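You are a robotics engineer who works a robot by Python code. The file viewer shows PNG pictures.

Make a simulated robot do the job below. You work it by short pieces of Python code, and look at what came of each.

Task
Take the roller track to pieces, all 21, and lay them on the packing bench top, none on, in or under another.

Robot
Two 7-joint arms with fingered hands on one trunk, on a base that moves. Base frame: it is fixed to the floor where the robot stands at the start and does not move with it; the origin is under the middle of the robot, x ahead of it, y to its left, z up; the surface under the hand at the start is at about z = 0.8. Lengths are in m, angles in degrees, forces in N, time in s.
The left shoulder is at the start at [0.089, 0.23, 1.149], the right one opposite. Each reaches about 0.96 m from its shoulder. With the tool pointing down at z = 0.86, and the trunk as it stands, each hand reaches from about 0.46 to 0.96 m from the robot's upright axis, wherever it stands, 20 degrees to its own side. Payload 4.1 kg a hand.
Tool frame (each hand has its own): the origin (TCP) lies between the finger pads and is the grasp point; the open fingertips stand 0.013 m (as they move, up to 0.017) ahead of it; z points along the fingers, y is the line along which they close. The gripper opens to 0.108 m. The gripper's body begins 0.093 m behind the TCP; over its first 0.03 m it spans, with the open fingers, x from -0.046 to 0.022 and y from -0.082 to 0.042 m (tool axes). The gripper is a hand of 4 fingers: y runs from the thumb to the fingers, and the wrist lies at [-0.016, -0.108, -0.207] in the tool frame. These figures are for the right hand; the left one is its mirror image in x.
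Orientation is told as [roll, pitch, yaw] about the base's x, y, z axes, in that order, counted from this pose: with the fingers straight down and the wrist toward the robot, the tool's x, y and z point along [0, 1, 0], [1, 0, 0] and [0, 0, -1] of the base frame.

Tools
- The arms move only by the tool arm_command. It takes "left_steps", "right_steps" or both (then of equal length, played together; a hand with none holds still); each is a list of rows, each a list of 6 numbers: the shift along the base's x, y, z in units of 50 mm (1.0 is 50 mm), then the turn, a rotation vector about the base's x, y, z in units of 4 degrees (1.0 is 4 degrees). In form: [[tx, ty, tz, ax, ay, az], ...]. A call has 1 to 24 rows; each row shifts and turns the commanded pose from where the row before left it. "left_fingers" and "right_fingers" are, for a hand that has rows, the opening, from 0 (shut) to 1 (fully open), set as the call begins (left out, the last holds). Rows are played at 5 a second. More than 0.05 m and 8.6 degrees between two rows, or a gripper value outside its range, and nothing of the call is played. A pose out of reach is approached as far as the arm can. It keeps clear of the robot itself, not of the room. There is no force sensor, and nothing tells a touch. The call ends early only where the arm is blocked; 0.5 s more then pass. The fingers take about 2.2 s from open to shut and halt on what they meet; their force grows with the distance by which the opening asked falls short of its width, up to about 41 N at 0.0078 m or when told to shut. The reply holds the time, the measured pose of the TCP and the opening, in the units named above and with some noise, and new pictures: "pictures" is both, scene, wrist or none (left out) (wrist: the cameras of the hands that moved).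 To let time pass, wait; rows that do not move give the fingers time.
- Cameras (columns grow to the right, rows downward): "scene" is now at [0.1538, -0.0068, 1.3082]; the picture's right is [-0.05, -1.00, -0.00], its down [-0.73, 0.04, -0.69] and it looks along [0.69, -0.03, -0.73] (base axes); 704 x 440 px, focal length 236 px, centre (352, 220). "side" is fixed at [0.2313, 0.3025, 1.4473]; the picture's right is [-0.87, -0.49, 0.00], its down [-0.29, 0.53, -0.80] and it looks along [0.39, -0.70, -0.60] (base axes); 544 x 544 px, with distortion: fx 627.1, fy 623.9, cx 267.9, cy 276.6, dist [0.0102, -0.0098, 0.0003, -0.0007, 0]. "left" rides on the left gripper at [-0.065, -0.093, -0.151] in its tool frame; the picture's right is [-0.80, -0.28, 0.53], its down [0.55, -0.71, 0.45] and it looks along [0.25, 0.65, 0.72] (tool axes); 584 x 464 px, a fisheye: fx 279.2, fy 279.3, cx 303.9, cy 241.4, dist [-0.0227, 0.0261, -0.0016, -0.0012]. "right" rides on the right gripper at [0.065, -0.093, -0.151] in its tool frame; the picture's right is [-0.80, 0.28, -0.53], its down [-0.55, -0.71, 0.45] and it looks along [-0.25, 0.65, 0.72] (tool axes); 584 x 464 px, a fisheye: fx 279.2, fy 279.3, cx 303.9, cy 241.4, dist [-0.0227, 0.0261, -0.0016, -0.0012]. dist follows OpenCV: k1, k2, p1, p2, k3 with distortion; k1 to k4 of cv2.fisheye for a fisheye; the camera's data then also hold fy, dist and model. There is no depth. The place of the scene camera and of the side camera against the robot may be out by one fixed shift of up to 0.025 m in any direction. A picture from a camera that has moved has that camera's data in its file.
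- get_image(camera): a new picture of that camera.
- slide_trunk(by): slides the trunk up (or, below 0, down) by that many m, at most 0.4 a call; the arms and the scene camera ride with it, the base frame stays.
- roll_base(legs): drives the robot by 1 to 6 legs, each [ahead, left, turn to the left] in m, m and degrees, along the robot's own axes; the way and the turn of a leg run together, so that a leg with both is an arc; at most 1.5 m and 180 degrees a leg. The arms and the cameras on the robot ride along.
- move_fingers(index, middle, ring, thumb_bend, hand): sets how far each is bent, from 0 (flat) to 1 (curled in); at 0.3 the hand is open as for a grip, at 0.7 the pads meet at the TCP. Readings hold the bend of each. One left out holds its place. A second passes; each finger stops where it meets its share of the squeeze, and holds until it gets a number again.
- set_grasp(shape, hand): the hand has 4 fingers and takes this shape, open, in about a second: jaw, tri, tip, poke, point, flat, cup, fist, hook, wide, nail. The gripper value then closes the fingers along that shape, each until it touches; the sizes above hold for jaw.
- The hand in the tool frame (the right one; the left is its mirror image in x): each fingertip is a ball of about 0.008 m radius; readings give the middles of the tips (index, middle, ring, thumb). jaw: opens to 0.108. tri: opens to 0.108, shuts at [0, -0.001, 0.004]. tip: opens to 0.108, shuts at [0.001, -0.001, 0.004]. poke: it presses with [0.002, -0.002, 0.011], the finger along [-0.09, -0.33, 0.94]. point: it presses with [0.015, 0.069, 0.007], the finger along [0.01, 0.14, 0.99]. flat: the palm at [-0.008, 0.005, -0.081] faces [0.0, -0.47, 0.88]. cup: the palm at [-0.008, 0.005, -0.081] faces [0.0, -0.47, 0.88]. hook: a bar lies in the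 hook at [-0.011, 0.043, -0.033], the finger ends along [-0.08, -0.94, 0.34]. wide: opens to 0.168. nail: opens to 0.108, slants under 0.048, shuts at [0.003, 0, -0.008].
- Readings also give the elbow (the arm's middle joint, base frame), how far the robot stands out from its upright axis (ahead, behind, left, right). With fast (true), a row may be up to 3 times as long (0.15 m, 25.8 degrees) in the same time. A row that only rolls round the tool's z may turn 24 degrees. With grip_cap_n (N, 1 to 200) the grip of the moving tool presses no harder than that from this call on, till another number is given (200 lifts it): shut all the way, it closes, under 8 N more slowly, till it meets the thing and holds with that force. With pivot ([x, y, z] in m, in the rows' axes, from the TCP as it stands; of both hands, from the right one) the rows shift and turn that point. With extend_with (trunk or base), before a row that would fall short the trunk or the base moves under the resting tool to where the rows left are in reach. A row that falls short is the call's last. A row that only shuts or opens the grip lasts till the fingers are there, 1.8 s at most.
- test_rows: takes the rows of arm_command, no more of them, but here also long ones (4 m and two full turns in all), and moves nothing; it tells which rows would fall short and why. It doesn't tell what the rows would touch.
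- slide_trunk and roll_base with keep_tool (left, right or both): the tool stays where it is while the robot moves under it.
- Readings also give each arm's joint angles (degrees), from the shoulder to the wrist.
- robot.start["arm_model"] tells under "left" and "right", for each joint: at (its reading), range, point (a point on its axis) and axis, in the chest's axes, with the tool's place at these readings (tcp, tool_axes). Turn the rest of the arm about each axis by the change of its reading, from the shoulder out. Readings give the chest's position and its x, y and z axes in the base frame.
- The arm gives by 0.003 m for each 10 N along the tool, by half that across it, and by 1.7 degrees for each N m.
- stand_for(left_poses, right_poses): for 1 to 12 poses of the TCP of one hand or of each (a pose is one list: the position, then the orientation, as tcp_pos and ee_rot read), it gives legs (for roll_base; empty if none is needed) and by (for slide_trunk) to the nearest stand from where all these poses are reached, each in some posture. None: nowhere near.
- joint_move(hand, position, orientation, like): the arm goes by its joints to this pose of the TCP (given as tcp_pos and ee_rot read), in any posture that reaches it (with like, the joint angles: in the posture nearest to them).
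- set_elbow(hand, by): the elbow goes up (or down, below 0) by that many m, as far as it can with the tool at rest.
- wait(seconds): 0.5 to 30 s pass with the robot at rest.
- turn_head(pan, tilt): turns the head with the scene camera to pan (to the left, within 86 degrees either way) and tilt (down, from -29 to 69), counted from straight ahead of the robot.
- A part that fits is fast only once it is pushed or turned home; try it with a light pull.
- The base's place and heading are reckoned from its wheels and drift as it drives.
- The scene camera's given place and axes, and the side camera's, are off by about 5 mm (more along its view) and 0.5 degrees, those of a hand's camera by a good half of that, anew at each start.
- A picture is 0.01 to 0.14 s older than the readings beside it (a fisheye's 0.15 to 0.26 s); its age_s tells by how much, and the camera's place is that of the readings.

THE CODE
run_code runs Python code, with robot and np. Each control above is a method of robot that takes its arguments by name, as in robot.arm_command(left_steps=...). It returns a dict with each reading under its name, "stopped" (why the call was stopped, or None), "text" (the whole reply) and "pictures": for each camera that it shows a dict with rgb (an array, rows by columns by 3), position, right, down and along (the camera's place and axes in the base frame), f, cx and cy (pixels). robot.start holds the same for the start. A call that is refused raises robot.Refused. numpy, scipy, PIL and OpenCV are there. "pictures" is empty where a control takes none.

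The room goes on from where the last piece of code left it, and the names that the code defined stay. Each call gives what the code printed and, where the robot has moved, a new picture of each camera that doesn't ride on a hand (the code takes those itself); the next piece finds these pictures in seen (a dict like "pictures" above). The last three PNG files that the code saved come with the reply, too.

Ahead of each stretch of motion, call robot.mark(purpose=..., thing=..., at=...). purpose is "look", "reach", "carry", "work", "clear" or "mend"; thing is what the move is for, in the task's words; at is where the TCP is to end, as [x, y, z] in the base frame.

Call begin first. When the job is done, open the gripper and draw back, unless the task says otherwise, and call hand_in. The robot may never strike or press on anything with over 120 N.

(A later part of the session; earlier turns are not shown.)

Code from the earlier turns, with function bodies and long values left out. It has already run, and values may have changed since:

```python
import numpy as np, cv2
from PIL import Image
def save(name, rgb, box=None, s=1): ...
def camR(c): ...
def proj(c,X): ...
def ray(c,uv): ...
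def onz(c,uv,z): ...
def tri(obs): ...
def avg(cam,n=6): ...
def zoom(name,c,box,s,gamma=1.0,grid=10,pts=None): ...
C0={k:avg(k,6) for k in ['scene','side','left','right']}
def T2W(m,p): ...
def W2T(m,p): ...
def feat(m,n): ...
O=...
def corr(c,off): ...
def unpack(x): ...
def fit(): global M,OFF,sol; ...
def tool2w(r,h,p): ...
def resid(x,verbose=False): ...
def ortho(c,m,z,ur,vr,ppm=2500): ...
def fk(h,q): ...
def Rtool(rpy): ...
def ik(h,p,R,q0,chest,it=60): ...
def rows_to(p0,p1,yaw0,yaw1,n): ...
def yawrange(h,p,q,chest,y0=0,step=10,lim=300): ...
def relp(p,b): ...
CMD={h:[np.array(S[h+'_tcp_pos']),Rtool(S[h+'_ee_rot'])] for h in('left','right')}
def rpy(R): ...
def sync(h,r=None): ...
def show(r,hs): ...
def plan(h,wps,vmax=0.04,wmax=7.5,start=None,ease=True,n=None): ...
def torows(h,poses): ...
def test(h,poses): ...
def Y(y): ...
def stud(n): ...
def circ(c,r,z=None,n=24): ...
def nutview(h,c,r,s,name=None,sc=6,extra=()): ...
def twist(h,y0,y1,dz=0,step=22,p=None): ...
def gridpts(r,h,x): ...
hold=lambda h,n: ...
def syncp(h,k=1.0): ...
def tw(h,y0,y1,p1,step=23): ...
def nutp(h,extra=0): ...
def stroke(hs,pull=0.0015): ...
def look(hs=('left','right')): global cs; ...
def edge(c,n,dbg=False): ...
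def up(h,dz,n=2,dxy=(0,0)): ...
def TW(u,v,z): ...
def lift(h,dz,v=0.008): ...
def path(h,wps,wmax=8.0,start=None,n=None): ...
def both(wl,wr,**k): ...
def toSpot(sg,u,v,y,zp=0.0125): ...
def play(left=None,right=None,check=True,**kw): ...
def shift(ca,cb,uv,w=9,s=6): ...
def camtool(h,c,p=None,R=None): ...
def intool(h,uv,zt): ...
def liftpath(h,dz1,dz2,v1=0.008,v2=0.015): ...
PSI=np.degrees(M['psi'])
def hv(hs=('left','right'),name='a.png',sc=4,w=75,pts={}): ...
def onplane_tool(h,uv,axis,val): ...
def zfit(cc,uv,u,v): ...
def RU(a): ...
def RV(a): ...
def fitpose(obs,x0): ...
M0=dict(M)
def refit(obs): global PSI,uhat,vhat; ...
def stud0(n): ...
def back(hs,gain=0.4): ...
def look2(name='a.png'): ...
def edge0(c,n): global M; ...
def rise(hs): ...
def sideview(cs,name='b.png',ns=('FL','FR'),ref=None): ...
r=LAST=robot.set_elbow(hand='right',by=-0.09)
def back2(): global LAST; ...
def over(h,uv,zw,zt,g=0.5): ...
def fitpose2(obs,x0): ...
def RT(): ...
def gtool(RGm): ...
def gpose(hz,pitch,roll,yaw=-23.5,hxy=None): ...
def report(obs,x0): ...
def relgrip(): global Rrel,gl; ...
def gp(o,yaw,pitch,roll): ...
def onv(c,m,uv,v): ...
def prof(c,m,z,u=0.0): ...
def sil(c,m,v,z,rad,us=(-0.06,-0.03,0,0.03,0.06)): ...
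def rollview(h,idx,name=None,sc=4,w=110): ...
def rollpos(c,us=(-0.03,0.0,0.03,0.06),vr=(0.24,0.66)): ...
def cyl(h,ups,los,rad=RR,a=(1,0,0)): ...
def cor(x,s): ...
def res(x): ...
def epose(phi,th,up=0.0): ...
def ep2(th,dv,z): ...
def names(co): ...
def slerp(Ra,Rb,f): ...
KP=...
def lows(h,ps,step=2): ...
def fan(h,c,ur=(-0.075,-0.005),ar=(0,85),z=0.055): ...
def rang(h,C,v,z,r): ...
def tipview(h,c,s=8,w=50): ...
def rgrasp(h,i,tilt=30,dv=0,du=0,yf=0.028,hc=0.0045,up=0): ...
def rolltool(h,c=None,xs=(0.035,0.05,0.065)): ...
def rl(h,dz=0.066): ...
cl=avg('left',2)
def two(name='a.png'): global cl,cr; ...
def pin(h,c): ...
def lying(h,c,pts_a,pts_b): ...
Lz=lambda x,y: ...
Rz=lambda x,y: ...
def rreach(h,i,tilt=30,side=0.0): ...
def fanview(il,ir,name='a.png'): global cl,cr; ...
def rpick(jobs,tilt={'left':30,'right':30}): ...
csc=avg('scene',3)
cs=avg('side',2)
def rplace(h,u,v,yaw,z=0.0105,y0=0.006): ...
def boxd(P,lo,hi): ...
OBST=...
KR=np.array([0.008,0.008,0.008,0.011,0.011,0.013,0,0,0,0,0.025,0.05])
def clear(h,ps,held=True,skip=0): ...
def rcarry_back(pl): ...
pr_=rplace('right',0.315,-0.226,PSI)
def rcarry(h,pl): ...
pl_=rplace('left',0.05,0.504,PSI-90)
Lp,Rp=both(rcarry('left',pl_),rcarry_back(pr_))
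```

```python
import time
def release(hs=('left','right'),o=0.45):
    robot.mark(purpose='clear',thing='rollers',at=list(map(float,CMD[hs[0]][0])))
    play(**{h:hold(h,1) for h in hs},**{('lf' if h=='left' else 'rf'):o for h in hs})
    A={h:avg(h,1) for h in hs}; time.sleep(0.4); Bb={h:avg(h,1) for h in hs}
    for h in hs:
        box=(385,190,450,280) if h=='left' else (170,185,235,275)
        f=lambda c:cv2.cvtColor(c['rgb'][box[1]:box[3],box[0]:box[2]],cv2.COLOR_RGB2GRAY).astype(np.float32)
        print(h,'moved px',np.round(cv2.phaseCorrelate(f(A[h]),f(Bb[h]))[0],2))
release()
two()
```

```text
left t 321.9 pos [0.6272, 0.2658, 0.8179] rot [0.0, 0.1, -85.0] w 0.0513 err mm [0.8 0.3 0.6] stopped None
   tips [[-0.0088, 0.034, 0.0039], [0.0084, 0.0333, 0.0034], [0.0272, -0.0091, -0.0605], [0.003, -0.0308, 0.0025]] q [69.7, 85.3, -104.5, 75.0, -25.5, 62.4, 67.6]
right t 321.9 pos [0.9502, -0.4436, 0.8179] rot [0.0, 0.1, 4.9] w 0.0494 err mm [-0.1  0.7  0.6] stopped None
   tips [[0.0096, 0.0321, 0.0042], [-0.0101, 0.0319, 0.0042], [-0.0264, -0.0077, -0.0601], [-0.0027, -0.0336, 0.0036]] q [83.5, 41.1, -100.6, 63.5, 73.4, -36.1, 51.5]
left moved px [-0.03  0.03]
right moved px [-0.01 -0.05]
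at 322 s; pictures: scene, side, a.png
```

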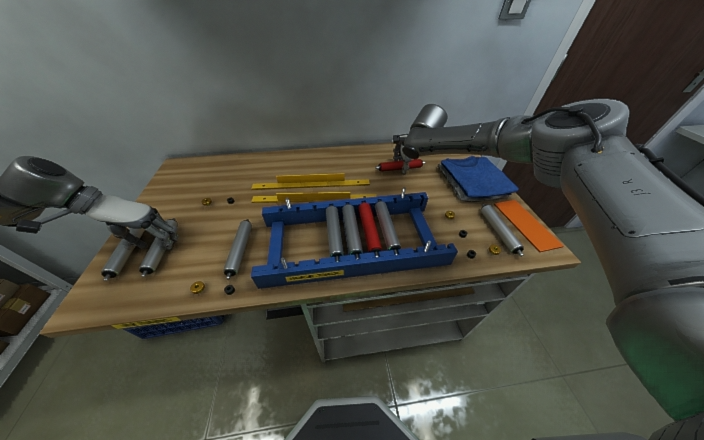

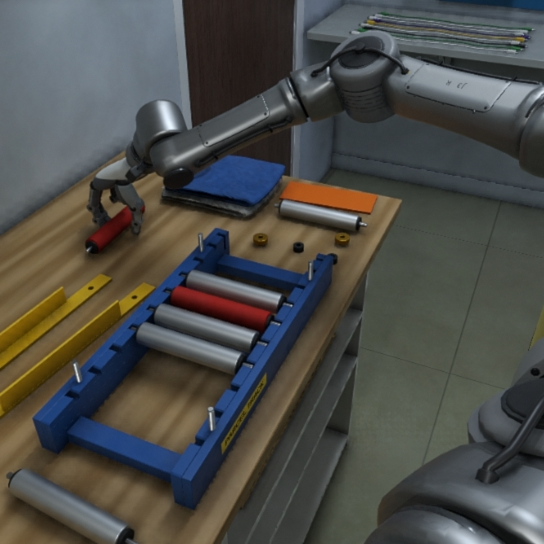

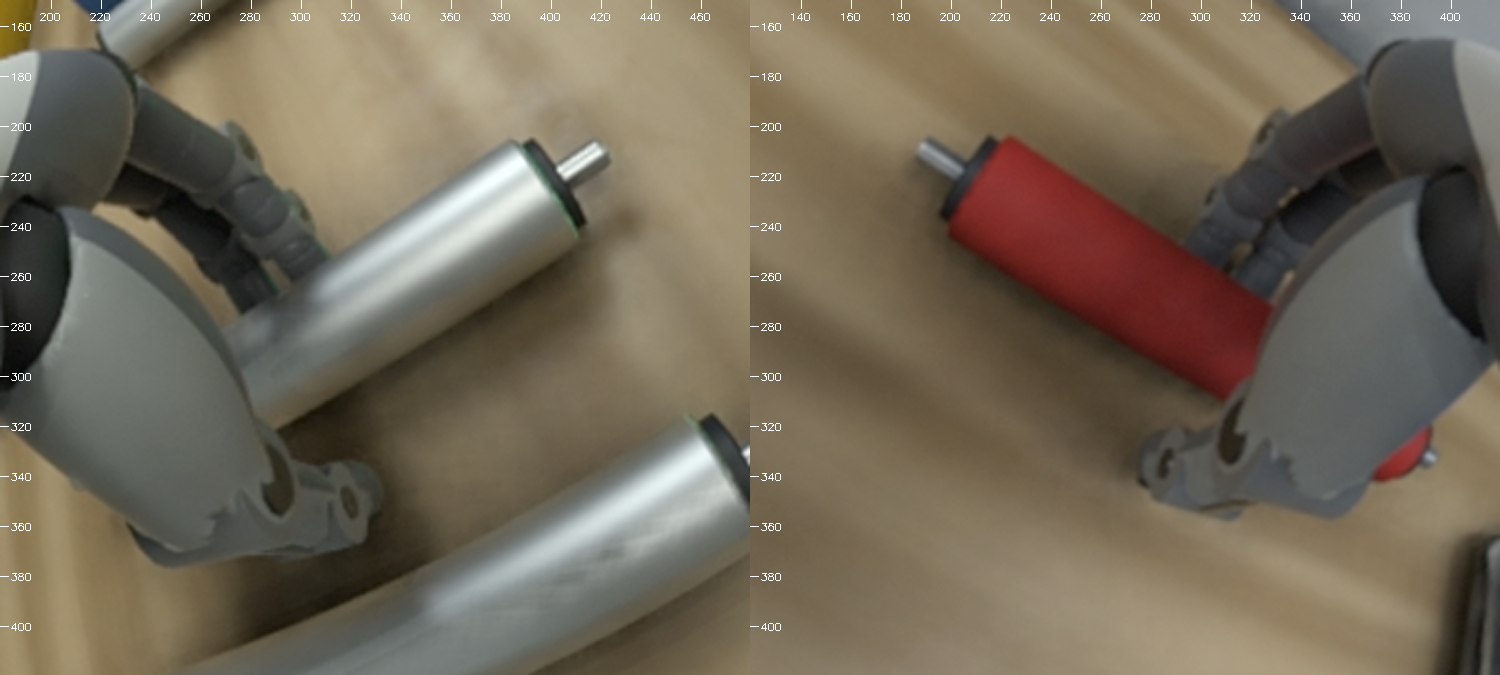

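```python
def rreach_back(i,tilt=30,side=0.004):
    p,R=CMD['right']; q,Rq=rgrasp('right',i,tilt,dv=-0.001,up=0.024); s=R@np.array([0,side,0]); T=W2T(M,p); Q=W2T(M,q); Rm=lambda f,t:RU(t)@Y(PSI+90*f)
    return [(p+[0,0,0.010]+s,R,0.012),(p+[0,0,0.042]+s,R,0.022),(TW(0.5*T[0]+0.06,T[1]+0.3*(Q[1]-T[1]),0.108),Rm(0.25,5),0.04),(TW(0.045,T[1]+0.88*(Q[1]-T[1]),0.112),Rm(0.82,24),0.04),(q,Rq,0.025)]
syncp('left',0.4); syncp('right',0.4)
Lp,Rp=both(rreach('left',3,side=0.004),rreach_back(6)); print(len(Lp))
cL,cR=clear('left',Lp,False),clear('right',Rp,False); print(cL,cR)
assert min([v[0] for v in list(cL.values())+list(cR.values())]+[1])>0.008
robot.mark(purpose='reach',thing='rollers (next at each end)',at=list(map(float,rgrasp('left',3)[0])))
play(left=Lp,right=Rp)
fanview([3,4,5],[6,5,4])
print(rollpos(avg('scene',2),us=(-0.01,0.0,0.1)))
```

```text
16
{} {'stud1-1': (0.003, 10, 2)}
Traceback (most recent call last):
  File "code117", line 7, in <module>
    assert min([v[0] for v in list(cL.values())+list(cR.values())]+[1])>0.008
           ^^^^^^^^^^^^^^^^^^^^^^^^^^^^^^^^^^^^^^^^^^^^^^^^^^^^^^^^^^^^^^^^^^
AssertionError
at 322 s; pictures: none, as the robot has not moved
```

```python
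def rreach_back(i,tilt=30,side=0.004):
    p,R=CMD['right']; q,Rq=rgrasp('right',i,tilt,dv=-0.001,up=0.024); s=R@np.array([0,side,0]); T=W2T(M,p); Q=W2T(M,q); Rm=lambda f,t:RU(t)@Y(PSI+90*f)
    return [(p+[0,0,0.010]+s,R,0.012),(p+[0,0,0.042]+s,R,0.022),(TW(0.4*T[0]+0.08,T[1]+0.35*(Q[1]-T[1]),0.12),Rm(0.25,4),0.04),(TW(0.05,T[1]+0.92*(Q[1]-T[1]),0.122),Rm(0.8,20),0.04),(q,Rq,0.025)]
Lp,Rp=both(rreach('left',3,side=0.004),rreach_back(6)); print(len(Lp))
cL,cR=clear('left',Lp,False),clear('right',Rp,False); print(cL,cR)
assert min([v[0] for v in list(cL.values())+list(cR.values())]+[1])>0.01
robot.mark(purpose='reach',thing='rollers (next at each end)',at=list(map(float,rgrasp('left',3)[0])))
play(left=Lp,right=Rp)
fanview([3,4,5],[6,5,4])
print(rollpos(avg('scene',2),us=(-0.01,0.0,0.1)))
```

```text
17
{} {'stud1-1': (0.015, 10, 2)}
left t 326.5 pos [0.6175, -0.1984, 0.8712] rot [-0.2, -29.7, -84.9] w 0.0497 err mm [-0.5  1.1  0.6] stopped None
   tips [[-0.0087, 0.032, 0.0037], [0.0089, 0.0317, 0.0042], [0.0272, -0.0091, -0.0605], [0.003, -0.0308, 0.0025]] q [66.8, 59.4, -89.5, 107.6, -13.4, 18.7, 81.2]
right t 326.5 pos [0.6331, -0.3468, 0.8707] rot [0.3, -30.2, 95.1] w 0.0494 err mm [ 2.  -1.6 -1.5] stopped None
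   tips [[0.0096, 0.0321, 0.0042], [-0.0101, 0.0319, 0.0042], [-0.0264, -0.0077, -0.0601], [-0.0027, -0.0336, 0.0036]] q [54.7, 65.5, -55.8, 106.0, 141.0, -48.9, -70.3]
left 3 far edge pred 61.83 seen 61.84 mm 0.0
left 4 far edge pred 67.32 seen 67.52 mm 0.8
left 5 far edge pred 71.11 seen 71.12 mm 0.1
right 6 far edge pred 64.34 seen 64.24 mm -0.4
right 5 far edge pred 69.09 seen 68.88 mm -0.9
right 4 far edge pred 72.42 seen 72.48 mm 0.3
[[0.2923, 0.4993, 0.582], [0.291, 0.4995, 0.582], []]
at 327 s; pictures: scene, side, a.png
```

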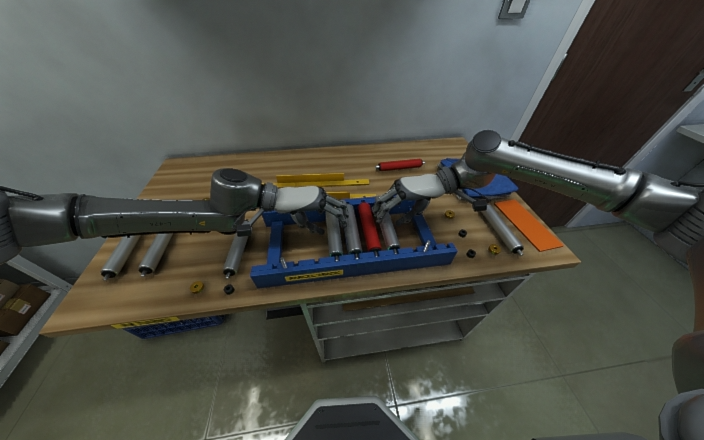

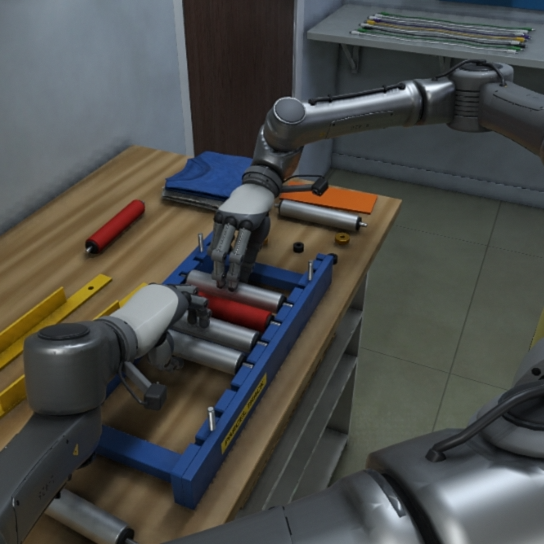

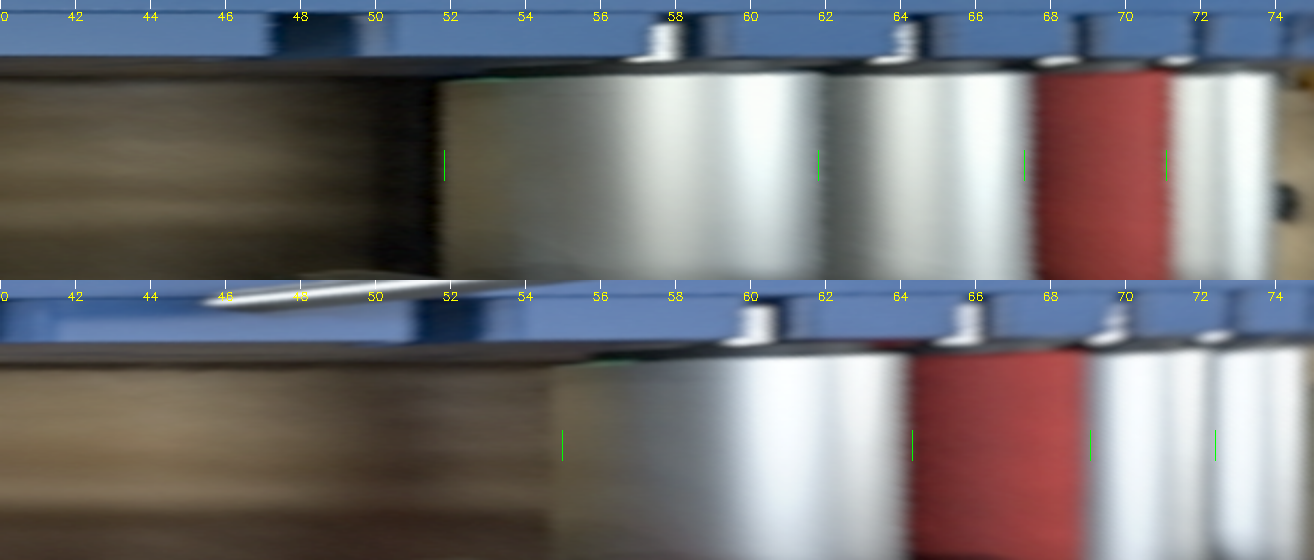

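```python
syncp('left',0.8); syncp('right',0.7)
rpick({'left':3,'right':6})
two('b.png')
for h_ in('left','right'):
    T_=np.array(LAST[h_+'_fingertips']); print(h_,'centre y',(T_[:2,1].mean()+T_[3,1])/2,'span',T_[:2,1].mean()-T_[3,1])
    assert 0.036<T_[:2,1].mean()-T_[3,1]<0.043
syncp('left',0.4); syncp('right',0.4)
pl_=rplace('left',0.05,0.42,PSI-90); pr_=rplace('right',0.248,-0.226,PSI)
Lp,Rp=both(rcarry('left',pl_),rcarry_back(pr_)); print(len(Lp))
cL,cR=clear('left',Lp),clear('right',Rp); print(cL,cR)
cs=avg('side',2); print(shift(C0['side'],cs,O['side']['rNRob']))
Image.fromarray(ortho(corr(cs,OFF['side']),M0,0.016,(0.1,0.45),(-0.4,-0.05),2000)).save('a.png')
```

```text
left t 328.0 pos [0.619, -0.1996, 0.848] rot [0.0, -29.9, -84.9] w 0.0384 err mm [ 1.  -0.1  0.9] stopped None
   tips [[-0.0095, 0.0283, 0.0053], [0.0102, 0.0271, 0.0042], [0.0272, -0.0091, -0.0605], [0.0017, -0.0278, 0.0029]] q [63.9, 57.7, -88.9, 105.8, -13.7, 18.5, 78.8]
right t 328.0 pos [0.6316, -0.3441, 0.8507] rot [0.3, -30.2, 95.1] w 0.0399 err mm [0.5 1.1 2. ] stopped None
   tips [[0.0091, 0.0277, 0.0051], [-0.01, 0.0278, 0.0037], [-0.0264, -0.0077, -0.0601], [-0.0019, -0.0292, 0.003]] q [52.8, 64.1, -56.0, 105.1, 139.7, -48.6, -71.8]
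left t 330.8 pos [0.6178, -0.1999, 0.8456] rot [-0.2, -29.7, -85.0] w 0.0257 err mm [-0.2 -0.4 -1.5] stopped None
   tips [[-0.009, 0.0227, 0.0042], [0.0087, 0.0242, 0.0027], [0.0266, -0.0042, -0.071], [-0.0005, -0.0143, 0.0022]] q [64.1, 57.6, -89.1, 105.8, -13.7, 18.5, 78.9]
right t 330.8 pos [0.632, -0.3438, 0.8493] rot [0.2, -29.9, 95.1] w 0.0281 err mm [0.9 1.4 0.6] stopped None
   tips [[0.0104, 0.026, 0.0035], [-0.0089, 0.0262, 0.0042], [-0.0267, -0.0057, -0.0696], [-0.0003, -0.0144, 0.0021]] q [52.8, 64.1, -56.0, 105.1, 139.7, -48.6, -71.8]
left t 332.7 pos [0.6186, -0.1992, 0.9128] rot [-0.2, -29.7, -84.9] w 0.0246 err mm [ 0.6  0.3 -0.3] stopped None
   tips [[-0.009, 0.0227, 0.0042], [0.0102, 0.0242, 0.0039], [0.0266, -0.0042, -0.071], [0.0007, -0.0138, 0.003]] q [72.4, 61.6, -90.7, 110.1, -12.5, 18.7, 85.1]
right t 332.7 pos [0.6305, -0.3447, 0.9166] rot [0.2, -29.9, 95.0] w 0.0281 err mm [-0.6  0.5  1.9] stopped None
   tips [[0.0104, 0.0255, 0.0037], [-0.0092, 0.0245, 0.0041], [-0.0277, -0.0044, -0.0716], [0.0003, -0.0142, 0.0031]] q [57.7, 67.9, -54.0, 108.5, 142.0, -49.4, -65.9]
left centre y 0.004824999999999999 span 0.03725
right centre y 0.0054 span 0.0392
18
{'stud-11': (0.018, 3, 14), 'stud11': (0.015, 3, 46)} {'shirts': (0.025, 17, 47), 'stud1-1': (0.022, 5, 2)}
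([0.12, 0.75], 0.96)
at 333 s; pictures: scene, side, b.png, a.png
```

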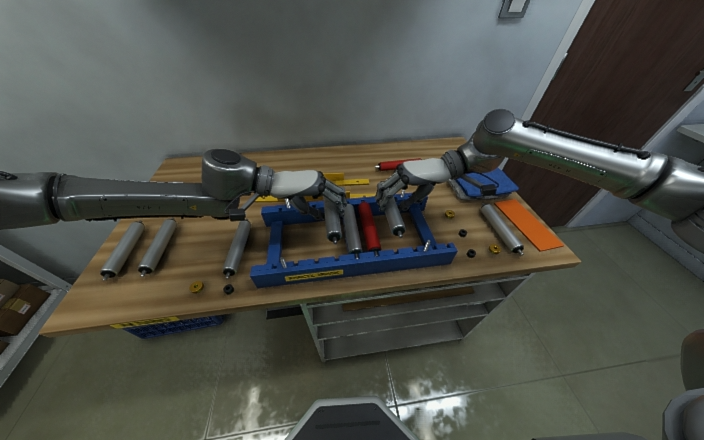

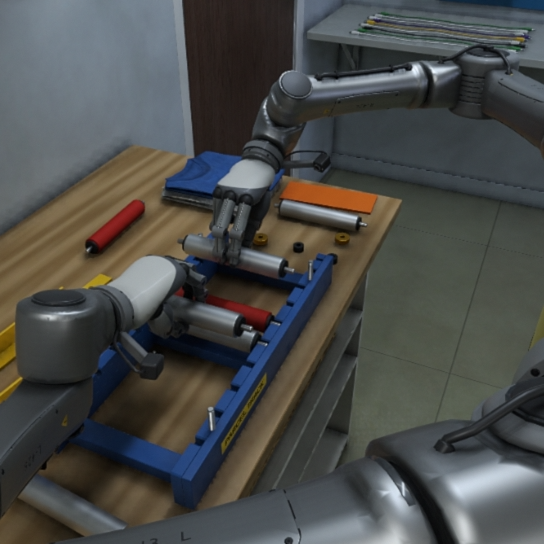

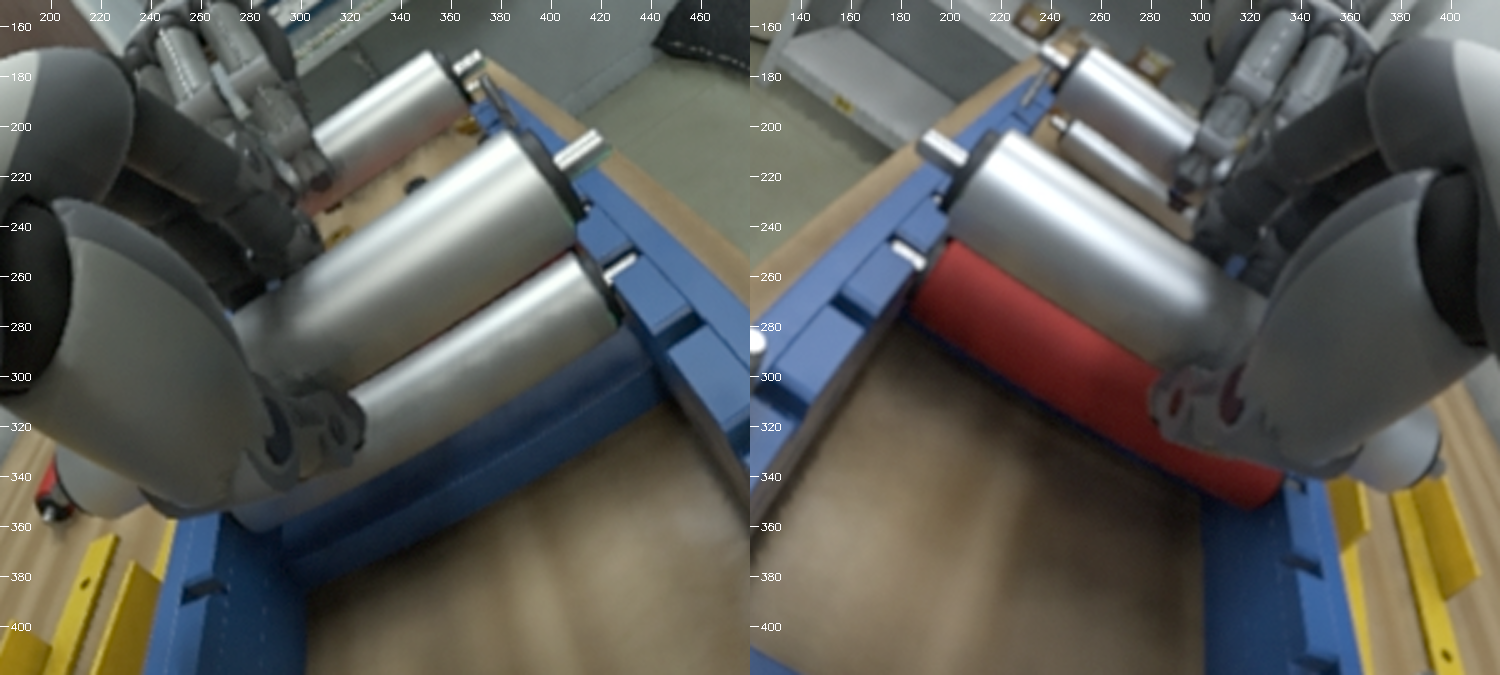

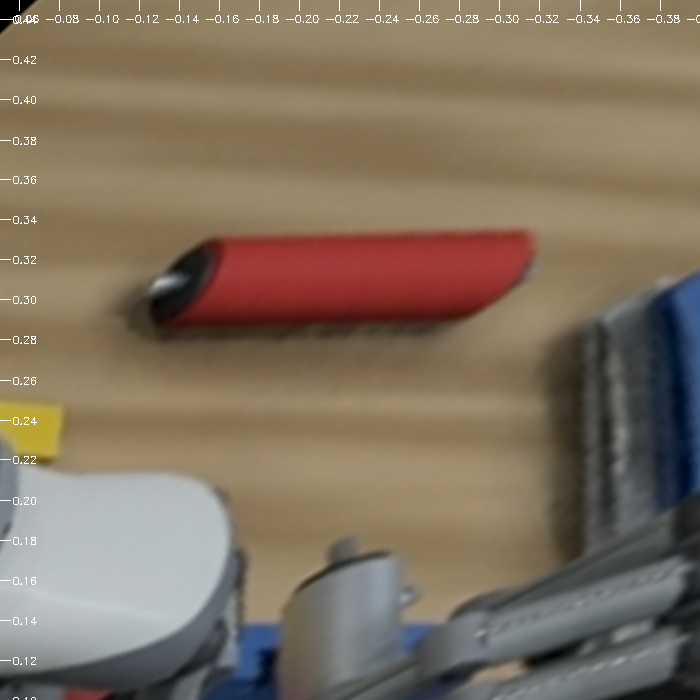

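```python
pr_=rplace('right',0.246,-0.226,PSI,y0=0.0055); pl_=rplace('left',0.05,0.42,PSI-90,y0=0.005)
Lp,Rp=both(rcarry('left',pl_),rcarry_back(pr_))
robot.mark(purpose='carry',thing='rollers',at=list(map(float,pl_[0])))
r_=play(left=Lp,right=Rp)
assert all(0.022<r_[h+'_gripper_width']<0.034 for h in('left','right'))
two('b.png')
release(o=0.44)
two()
```

```text
left t 336.8 pos [0.6313, 0.1806, 0.8195] rot [0.8, 0.1, -85.0] w 0.0111 err mm [-2.7 -0.3  2.2] stopped None
   tips [[-0.0086, 0.0137, 0.0033], [0.0104, 0.0095, 0.002], [0.0266, -0.0042, -0.071], [-0.0031, 0.003, -0.0008]] q [75.4, 83.4, -107.7, 86.0, -27.8, 52.1, 76.0]
right t 336.8 pos [0.8812, -0.4494, 0.8195] rot [0.3, 0.1, 4.9] w 0.0281 err mm [-0.9  1.   2.2] stopped None
   tips [[0.0096, 0.0248, 0.0036], [-0.0096, 0.0248, 0.0042], [-0.0277, -0.0044, -0.0716], [0.0001, -0.0147, 0.0016]] q [80.7, 52.2, -97.7, 84.8, 57.3, -40.6, 66.8]
Traceback (most recent call last):
  File "code120", line 5, in <module>
    assert all(0.022<r_[h+'_gripper_width']<0.034 for h in('left','right'))
           ~~~^^^^^^^^^^^^^^^^^^^^^^^^^^^^^^^^^^^^^^^^^^^^^^^^^^^^^^^^^^^^^
AssertionError
at 337 s; pictures: scene, side
```

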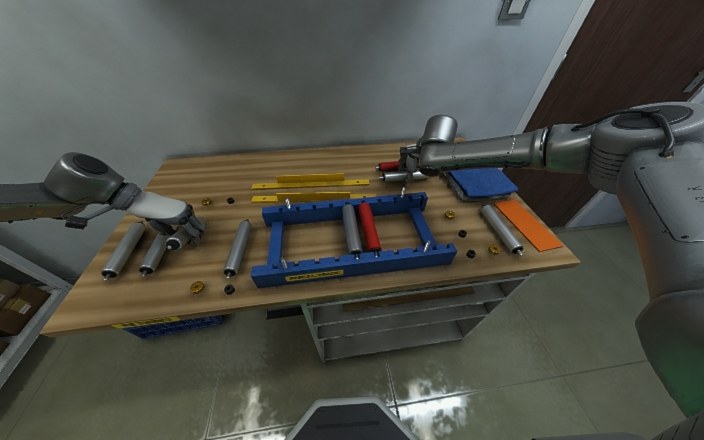

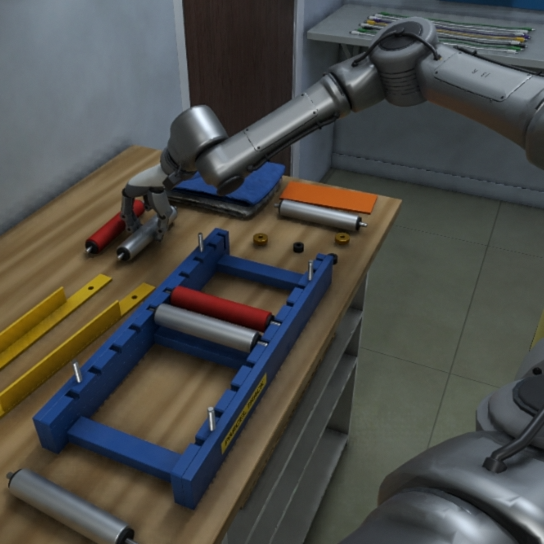

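```python
two()
csc=avg('scene',3)
zoom('b.png',csc,(95,170,255,300),8,0.7,grid=20)
Image.fromarray(cv2.resize(cl['rgb'],None,fx=2,fy=2,interpolation=cv2.INTER_CUBIC)).save('c.png')
print(LAST['left_bend'])
```

```text
[0.68, 0.71, 1.0, 0.75]
at 337 s; pictures: a.png, b.png, c.png
```

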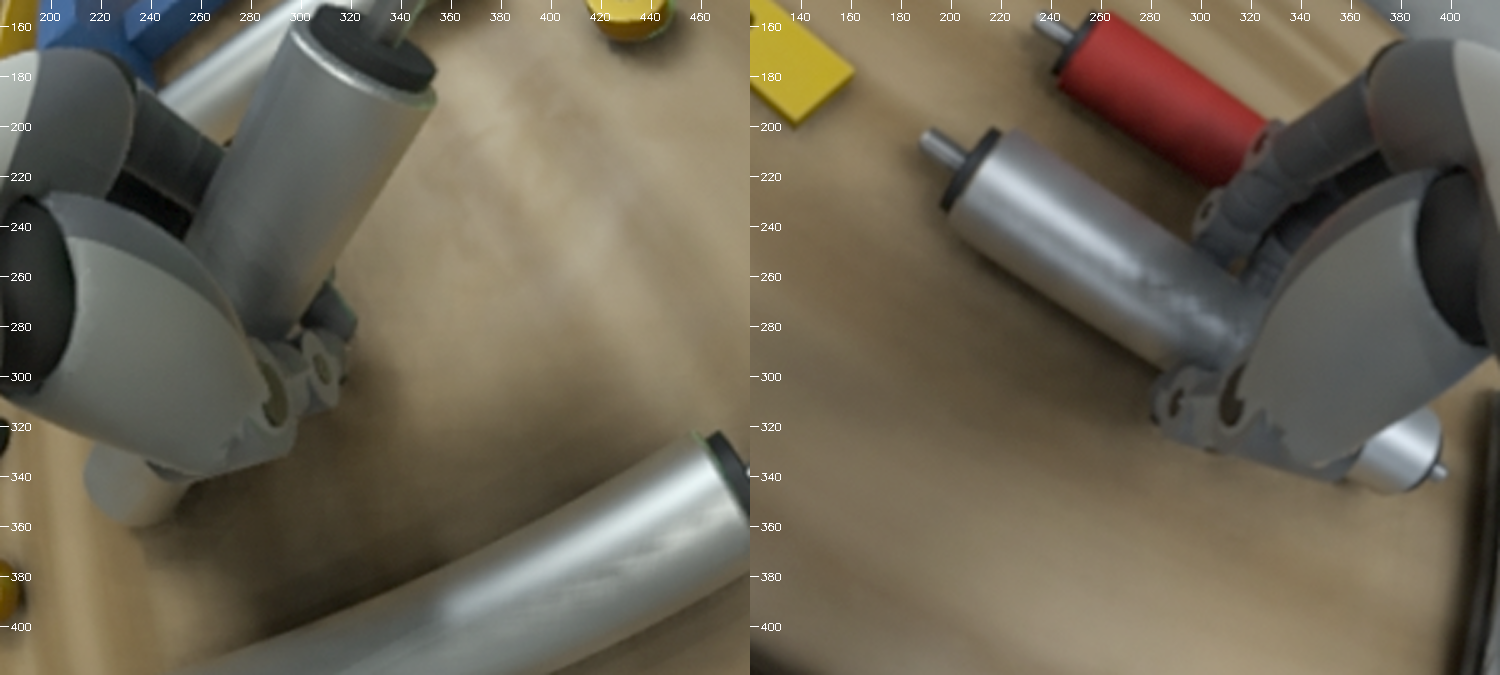

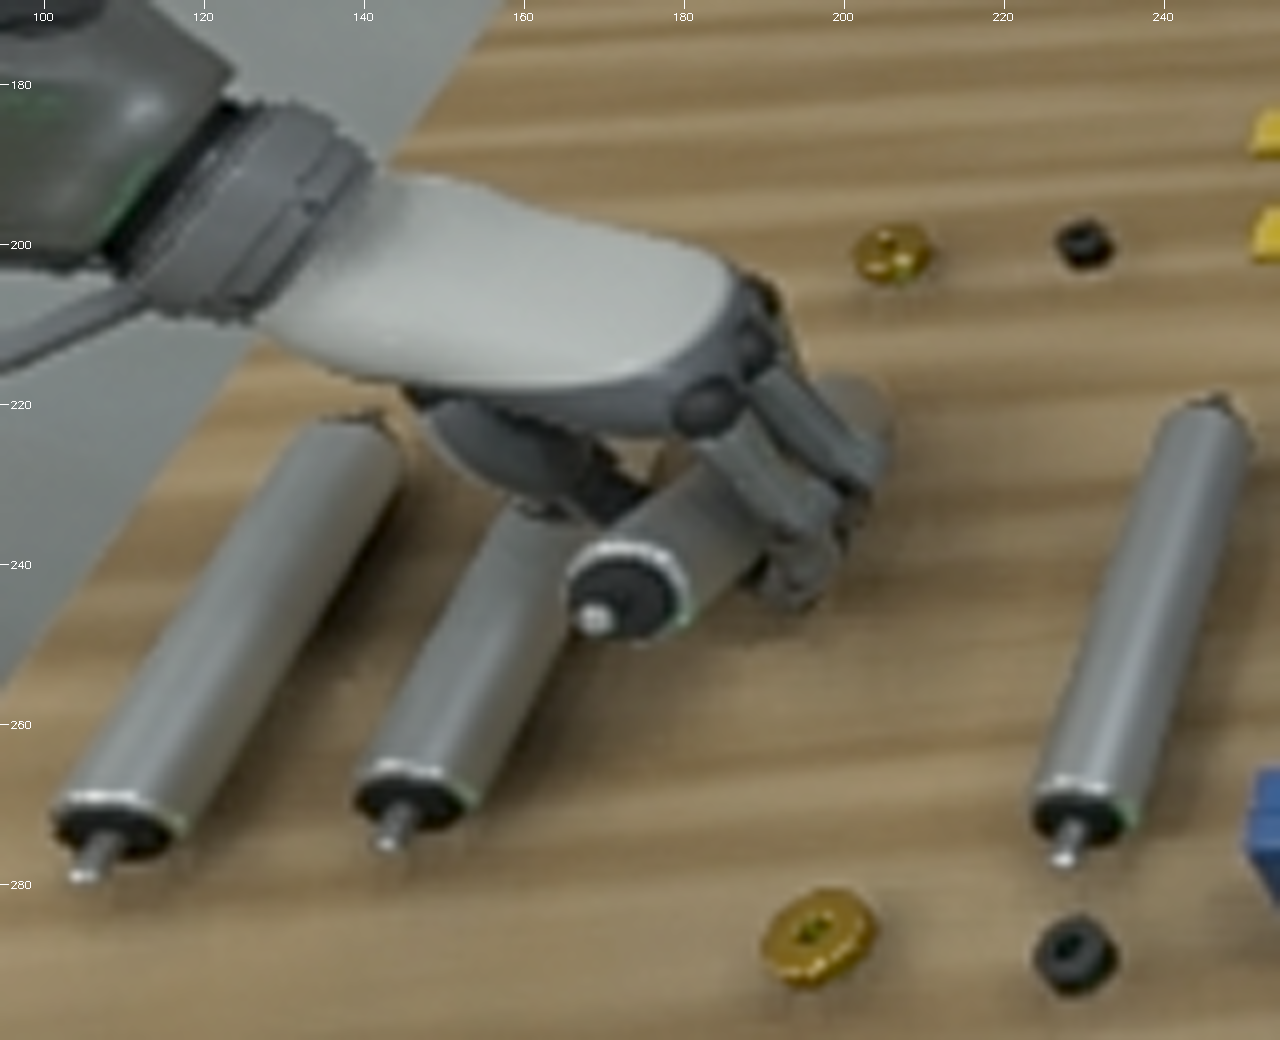

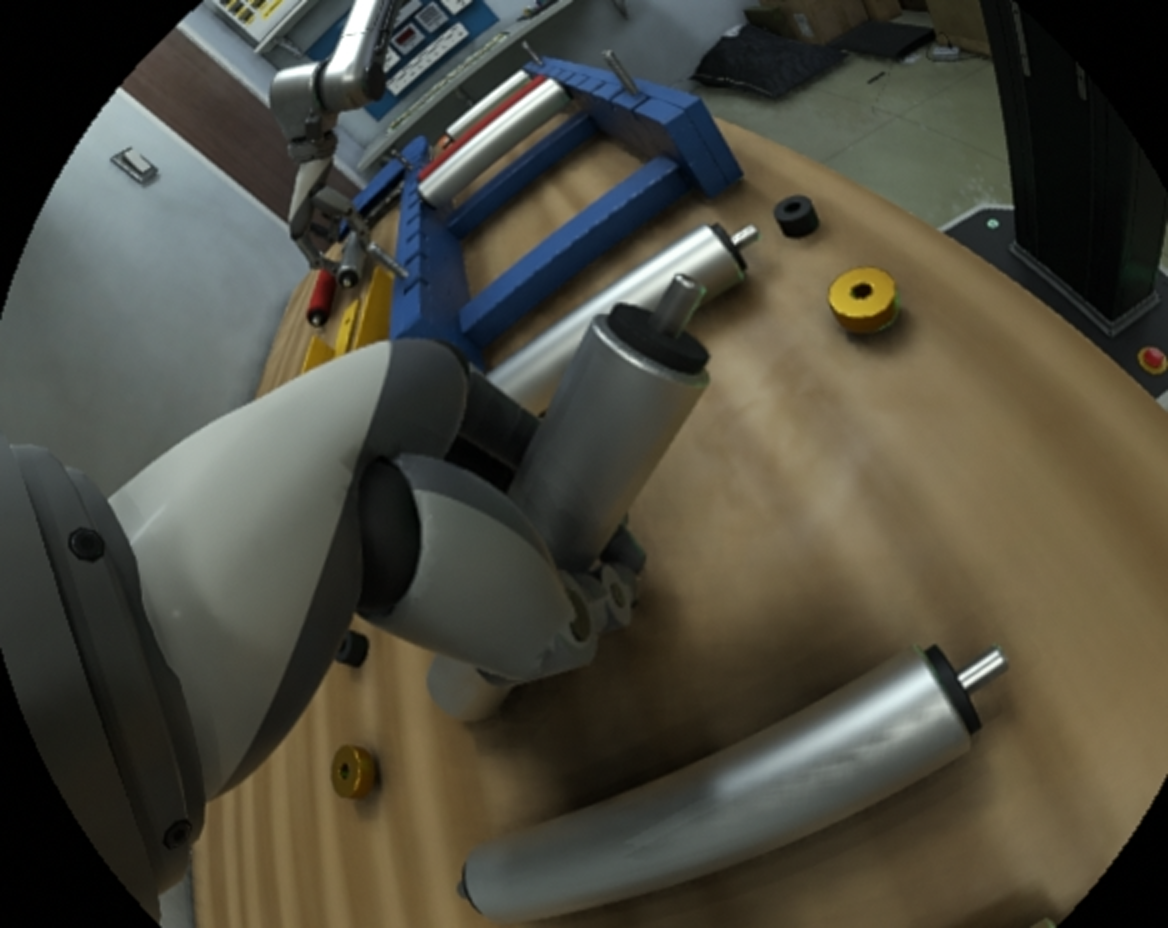

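```python
cc_=corr(csc,OFF['scene']); ch_=camtool('left',cl)
A_,e_=tri([(cc_,np.array([168.7,247.0])),(ch_,np.array([343.5,140.5]))]); print('near pin tip',W2T(M,A_).round(4),e_)
B_,e_=tri([(cc_,np.array([200,222.5])),(ch_,np.array([233,342]))]); print('far end',W2T(M,B_).round(4),e_)
d_=B_-A_; print(np.linalg.norm(d_),np.degrees(np.arcsin(d_[2]/np.linalg.norm(d_))), W2T(M,np.array(LAST['left_tcp_pos'])))
```

```text
near pin tip [-0.0287  0.4094  0.0832] [array([-0.1,  0.1]), array([-0.5,  0. ])]
far end [0.121  0.4206 0.0054] [array([-0. , -0.3]), array([ 1.2, -0.1])]
0.1690753359442947 -27.365521098236215 [0.0473077  0.42496343 0.01266838]
at 337 s; pictures: none, as the robot has not moved
```

```python
robot.mark(purpose='mend',thing='roller that tipped in the left hand',at=list(map(float,CMD['left'][0])))
play(left=hold('left',1),right=hold('right',1),lf=0.2,rf=0.44)
two()
```

```text
left t 339.1 pos [0.6327, 0.1823, 0.8164] rot [-0.1, 0.2, -84.9] w 0.0165 err mm [-1.3  1.4 -0.9] stopped None
   tips [[-0.0097, 0.0164, 0.0028], [0.0088, 0.0133, 0.0015], [0.0266, -0.0042, -0.071], [-0.0024, -0.0027, 0.0002]] q [75.3, 82.8, -108.0, 85.3, -27.7, 52.7, 76.3]
right t 339.1 pos [0.8825, -0.4511, 0.8185] rot [0.3, 0.2, 4.9] w 0.0487 err mm [ 0.4 -0.7  1.2] stopped None
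   tips [[0.0093, 0.0312, 0.0039], [-0.0101, 0.0321, 0.0041], [-0.0274, -0.0083, -0.0603], [-0.003, -0.0319, 0.0029]] q [80.6, 52.3, -97.6, 84.9, 57.2, -40.5, 66.8]
at 340 s; pictures: scene, side, a.png
```

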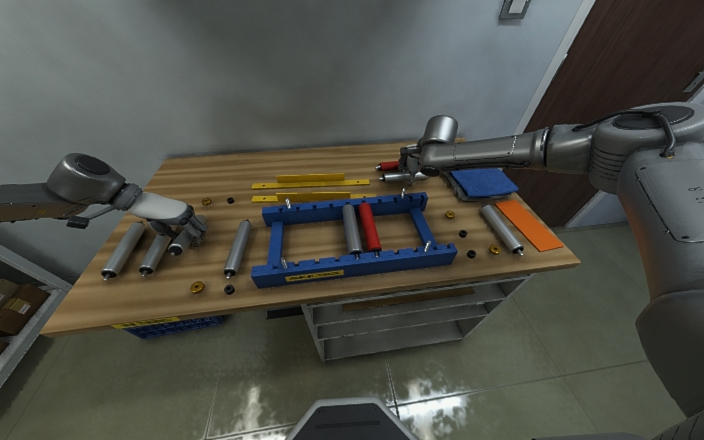

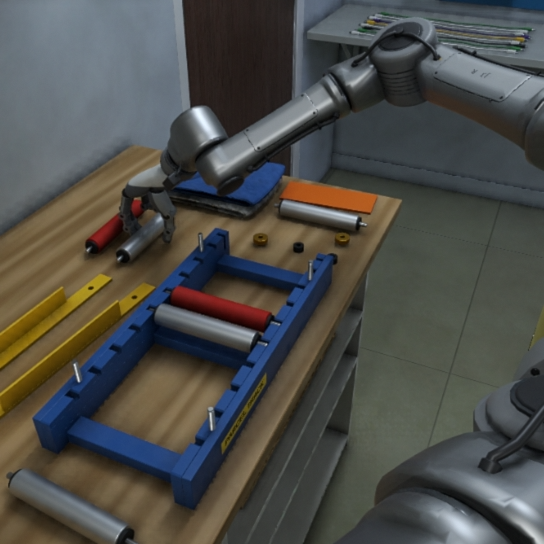

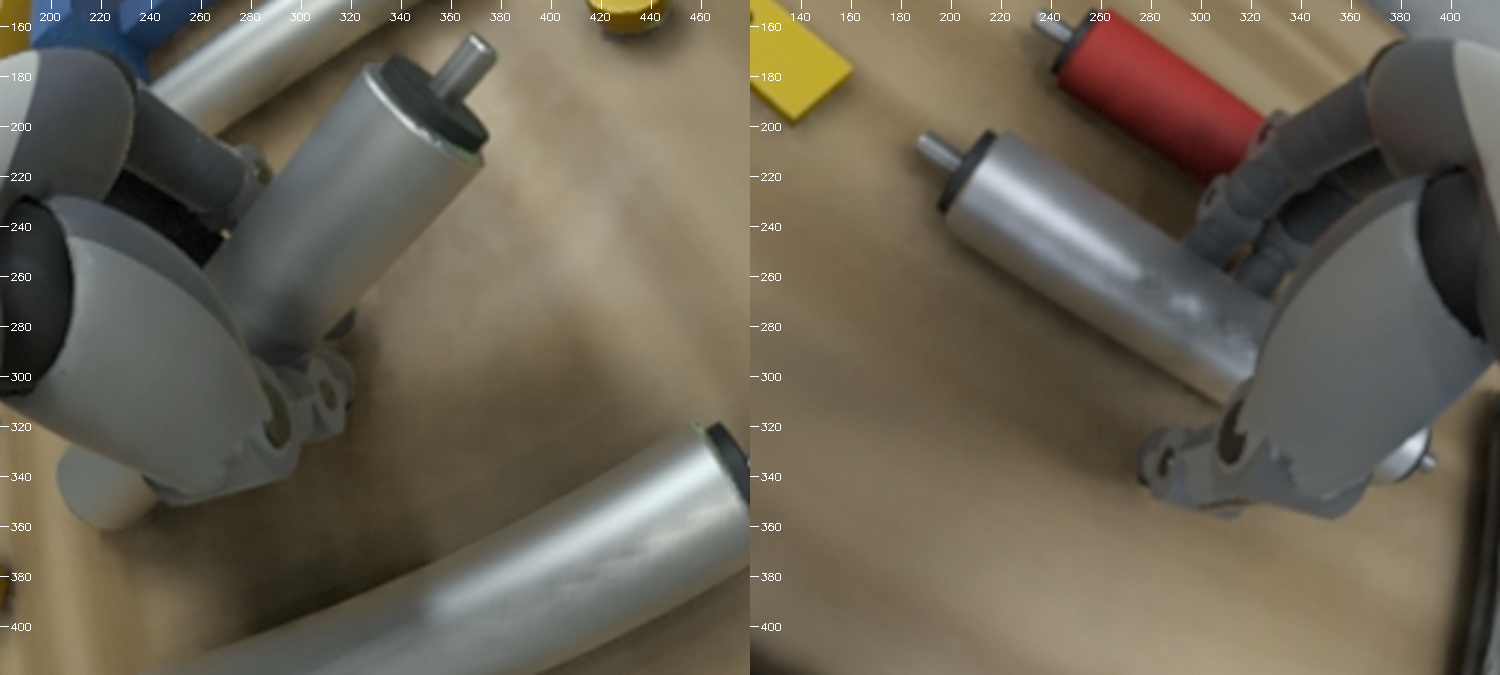

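```python
play(left=hold('left',1),lf=0.31)
two('b.png')
play(left=hold('left',1),lf=0.44)
two()
```

```text
left t 341.5 pos [0.6317, 0.1792, 0.8165] rot [0.0, 0.1, -84.9] w 0.0342 err mm [-2.3 -1.7 -0.8] stopped None
   tips [[-0.0094, 0.0243, 0.0048], [0.009, 0.0254, 0.0038], [0.027, -0.0087, -0.06], [0.0018, -0.0253, 0.0032]] q [75.3, 82.8, -108.0, 85.4, -27.7, 52.5, 76.5]
left t 342.5 pos [0.6317, 0.1793, 0.8165] rot [-0.1, 0.1, -84.9] w 0.0458 err mm [-2.3 -1.6 -0.8] stopped None
   tips [[-0.0105, 0.0309, 0.0049], [0.009, 0.0311, 0.0034], [0.027, -0.0087, -0.06], [0.0033, -0.032, 0.0032]] q [75.3, 82.8, -108.0, 85.4, -27.7, 52.5, 76.5]
at 343 s; pictures: scene, side, b.png, a.png
```

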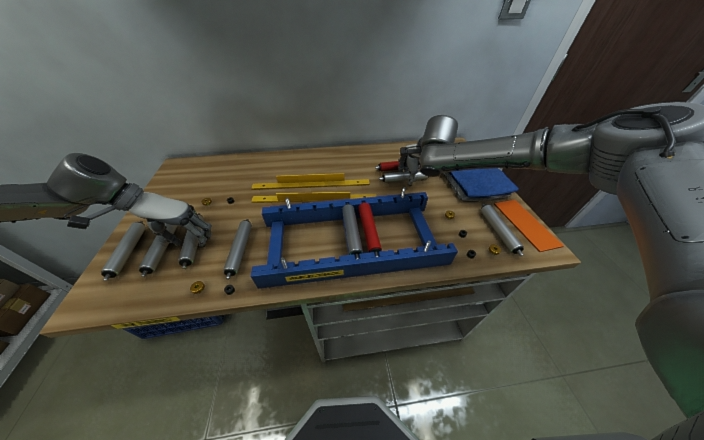

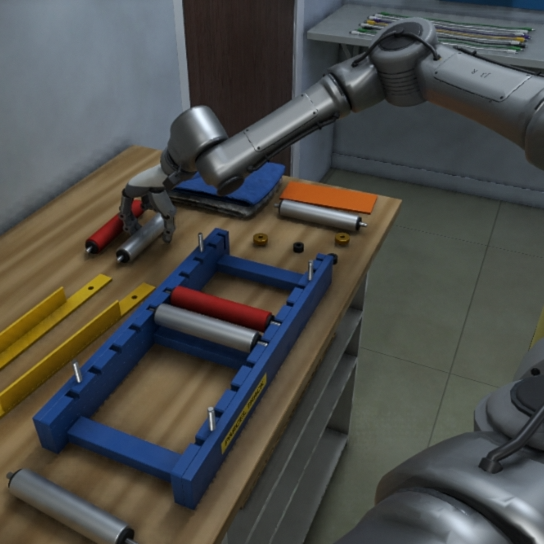

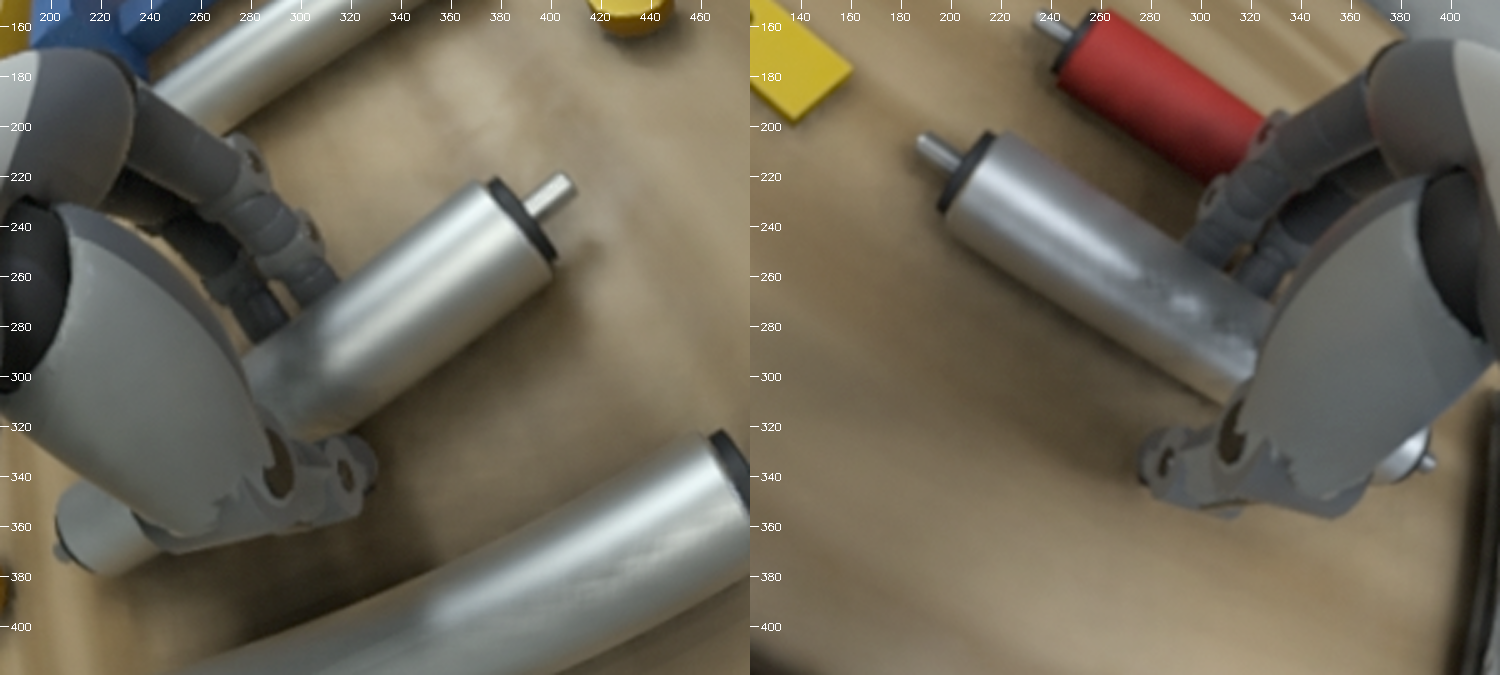

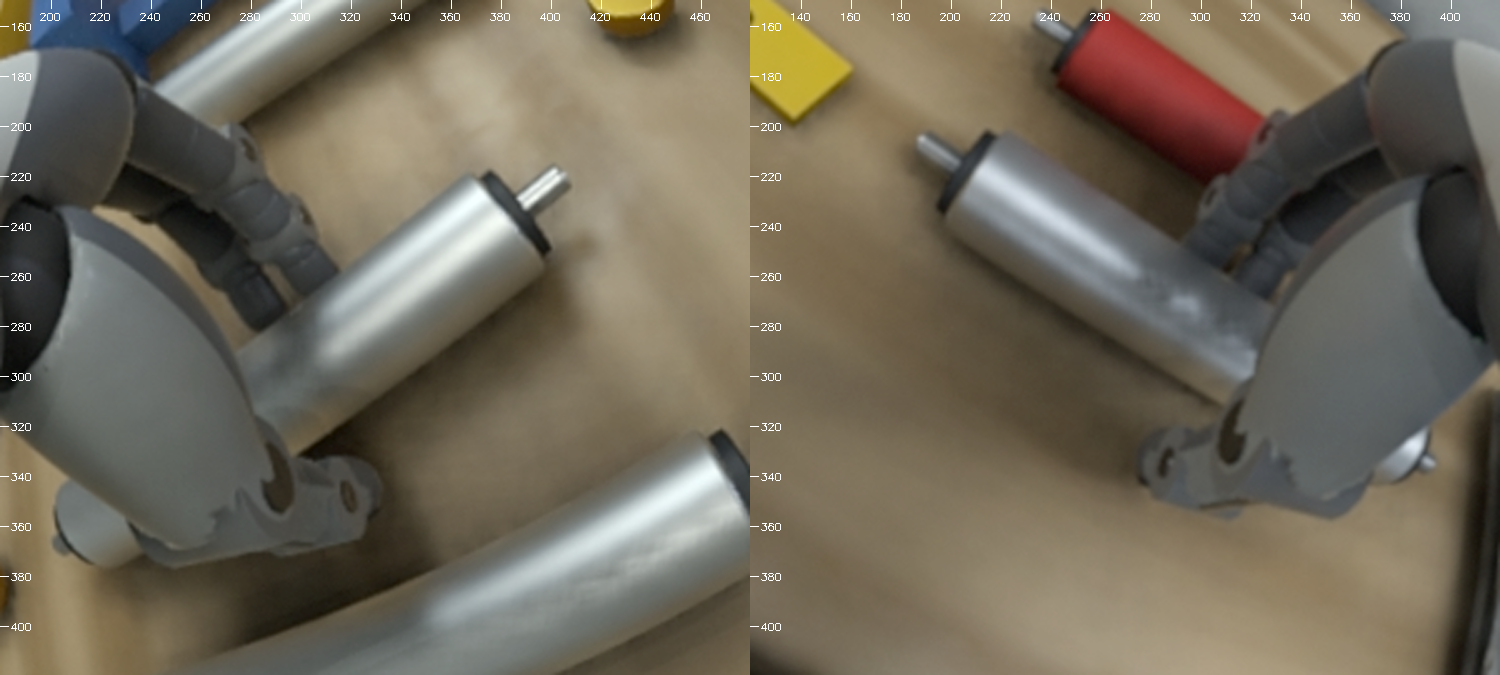

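```python
syncp('left',0.4); syncp('right',0.4)
p_,R_=CMD['left']; Rl_=Y(PSI-90)
wl=[(p_+[0,0,0.010],R_,0.012),(p_+[0,0,0.042],R_,0.022),(TW(0.035,0.33,0.085),Rl_,0.035),(TW(0.0,0.075,0.085),Rl_,0.035)]
Lp,Rp=both(wl,rreach_back(5,tilt=25,side=0.003)); print(len(Lp))
cL,cR=clear('left',Lp,False),clear('right',Rp,False); print(cL,cR)
assert min([v[0] for v in list(cL.values())+list(cR.values())]+[1])>0.008
robot.mark(purpose='reach',thing='last two rollers',at=list(map(float,rgrasp('right',5,25)[0])))
play(left=Lp,right=Rp)
fanview([],[5,4])
csc=avg('scene',2); print(rollpos(csc,us=(0.01,0.03,0.1)))
cs=avg('side',2)
Image.fromarray(np.hstack([ortho(corr(cs,OFF['side']),M0,0.016,(0.1,0.45),(-0.4,-0.05),2000),ortho(corr(csc,OFF['scene']),M,0.016,(0.1,0.45),(-0.4,-0.05),2000)])).save('b.png')
```

```text
16
{} {'stud1-1': (0.019, 8, 2)}
left t 346.9 pos [0.6152, -0.1714, 0.89] rot [-0.1, 0.2, -85.0] w 0.0459 err mm [-0.4  0.8 -1.8] stopped None
   tips [[-0.0105, 0.0309, 0.0049], [0.009, 0.0311, 0.0034], [0.027, -0.0087, -0.06], [0.0033, -0.032, 0.0032]] q [100.8, 55.0, -114.3, 104.1, -40.9, 26.1, 126.1]
right t 346.9 pos [0.6283, -0.2999, 0.8731] rot [0.4, -25.1, 94.7] w 0.0487 err mm [ 1.2  0.4 -1.4] stopped None
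   tips [[0.0098, 0.0314, 0.004], [-0.0101, 0.0321, 0.0041], [-0.0274, -0.0083, -0.0603], [-0.003, -0.0319, 0.0029]] q [61.5, 62.8, -62.3, 111.5, 131.2, -42.0, -58.1]
right 5 far edge pred 58.72 seen 58.72 mm 0.0
right 4 far edge pred 64.44 seen 64.16 mm -1.2
[[0.2895, 0.4175, 0.4988, 0.5815], [0.2883, 0.4193, 0.4993, 0.5825], [0.4258, 0.498, 0.5828]]
at 347 s; pictures: scene, side, a.png, b.png
```

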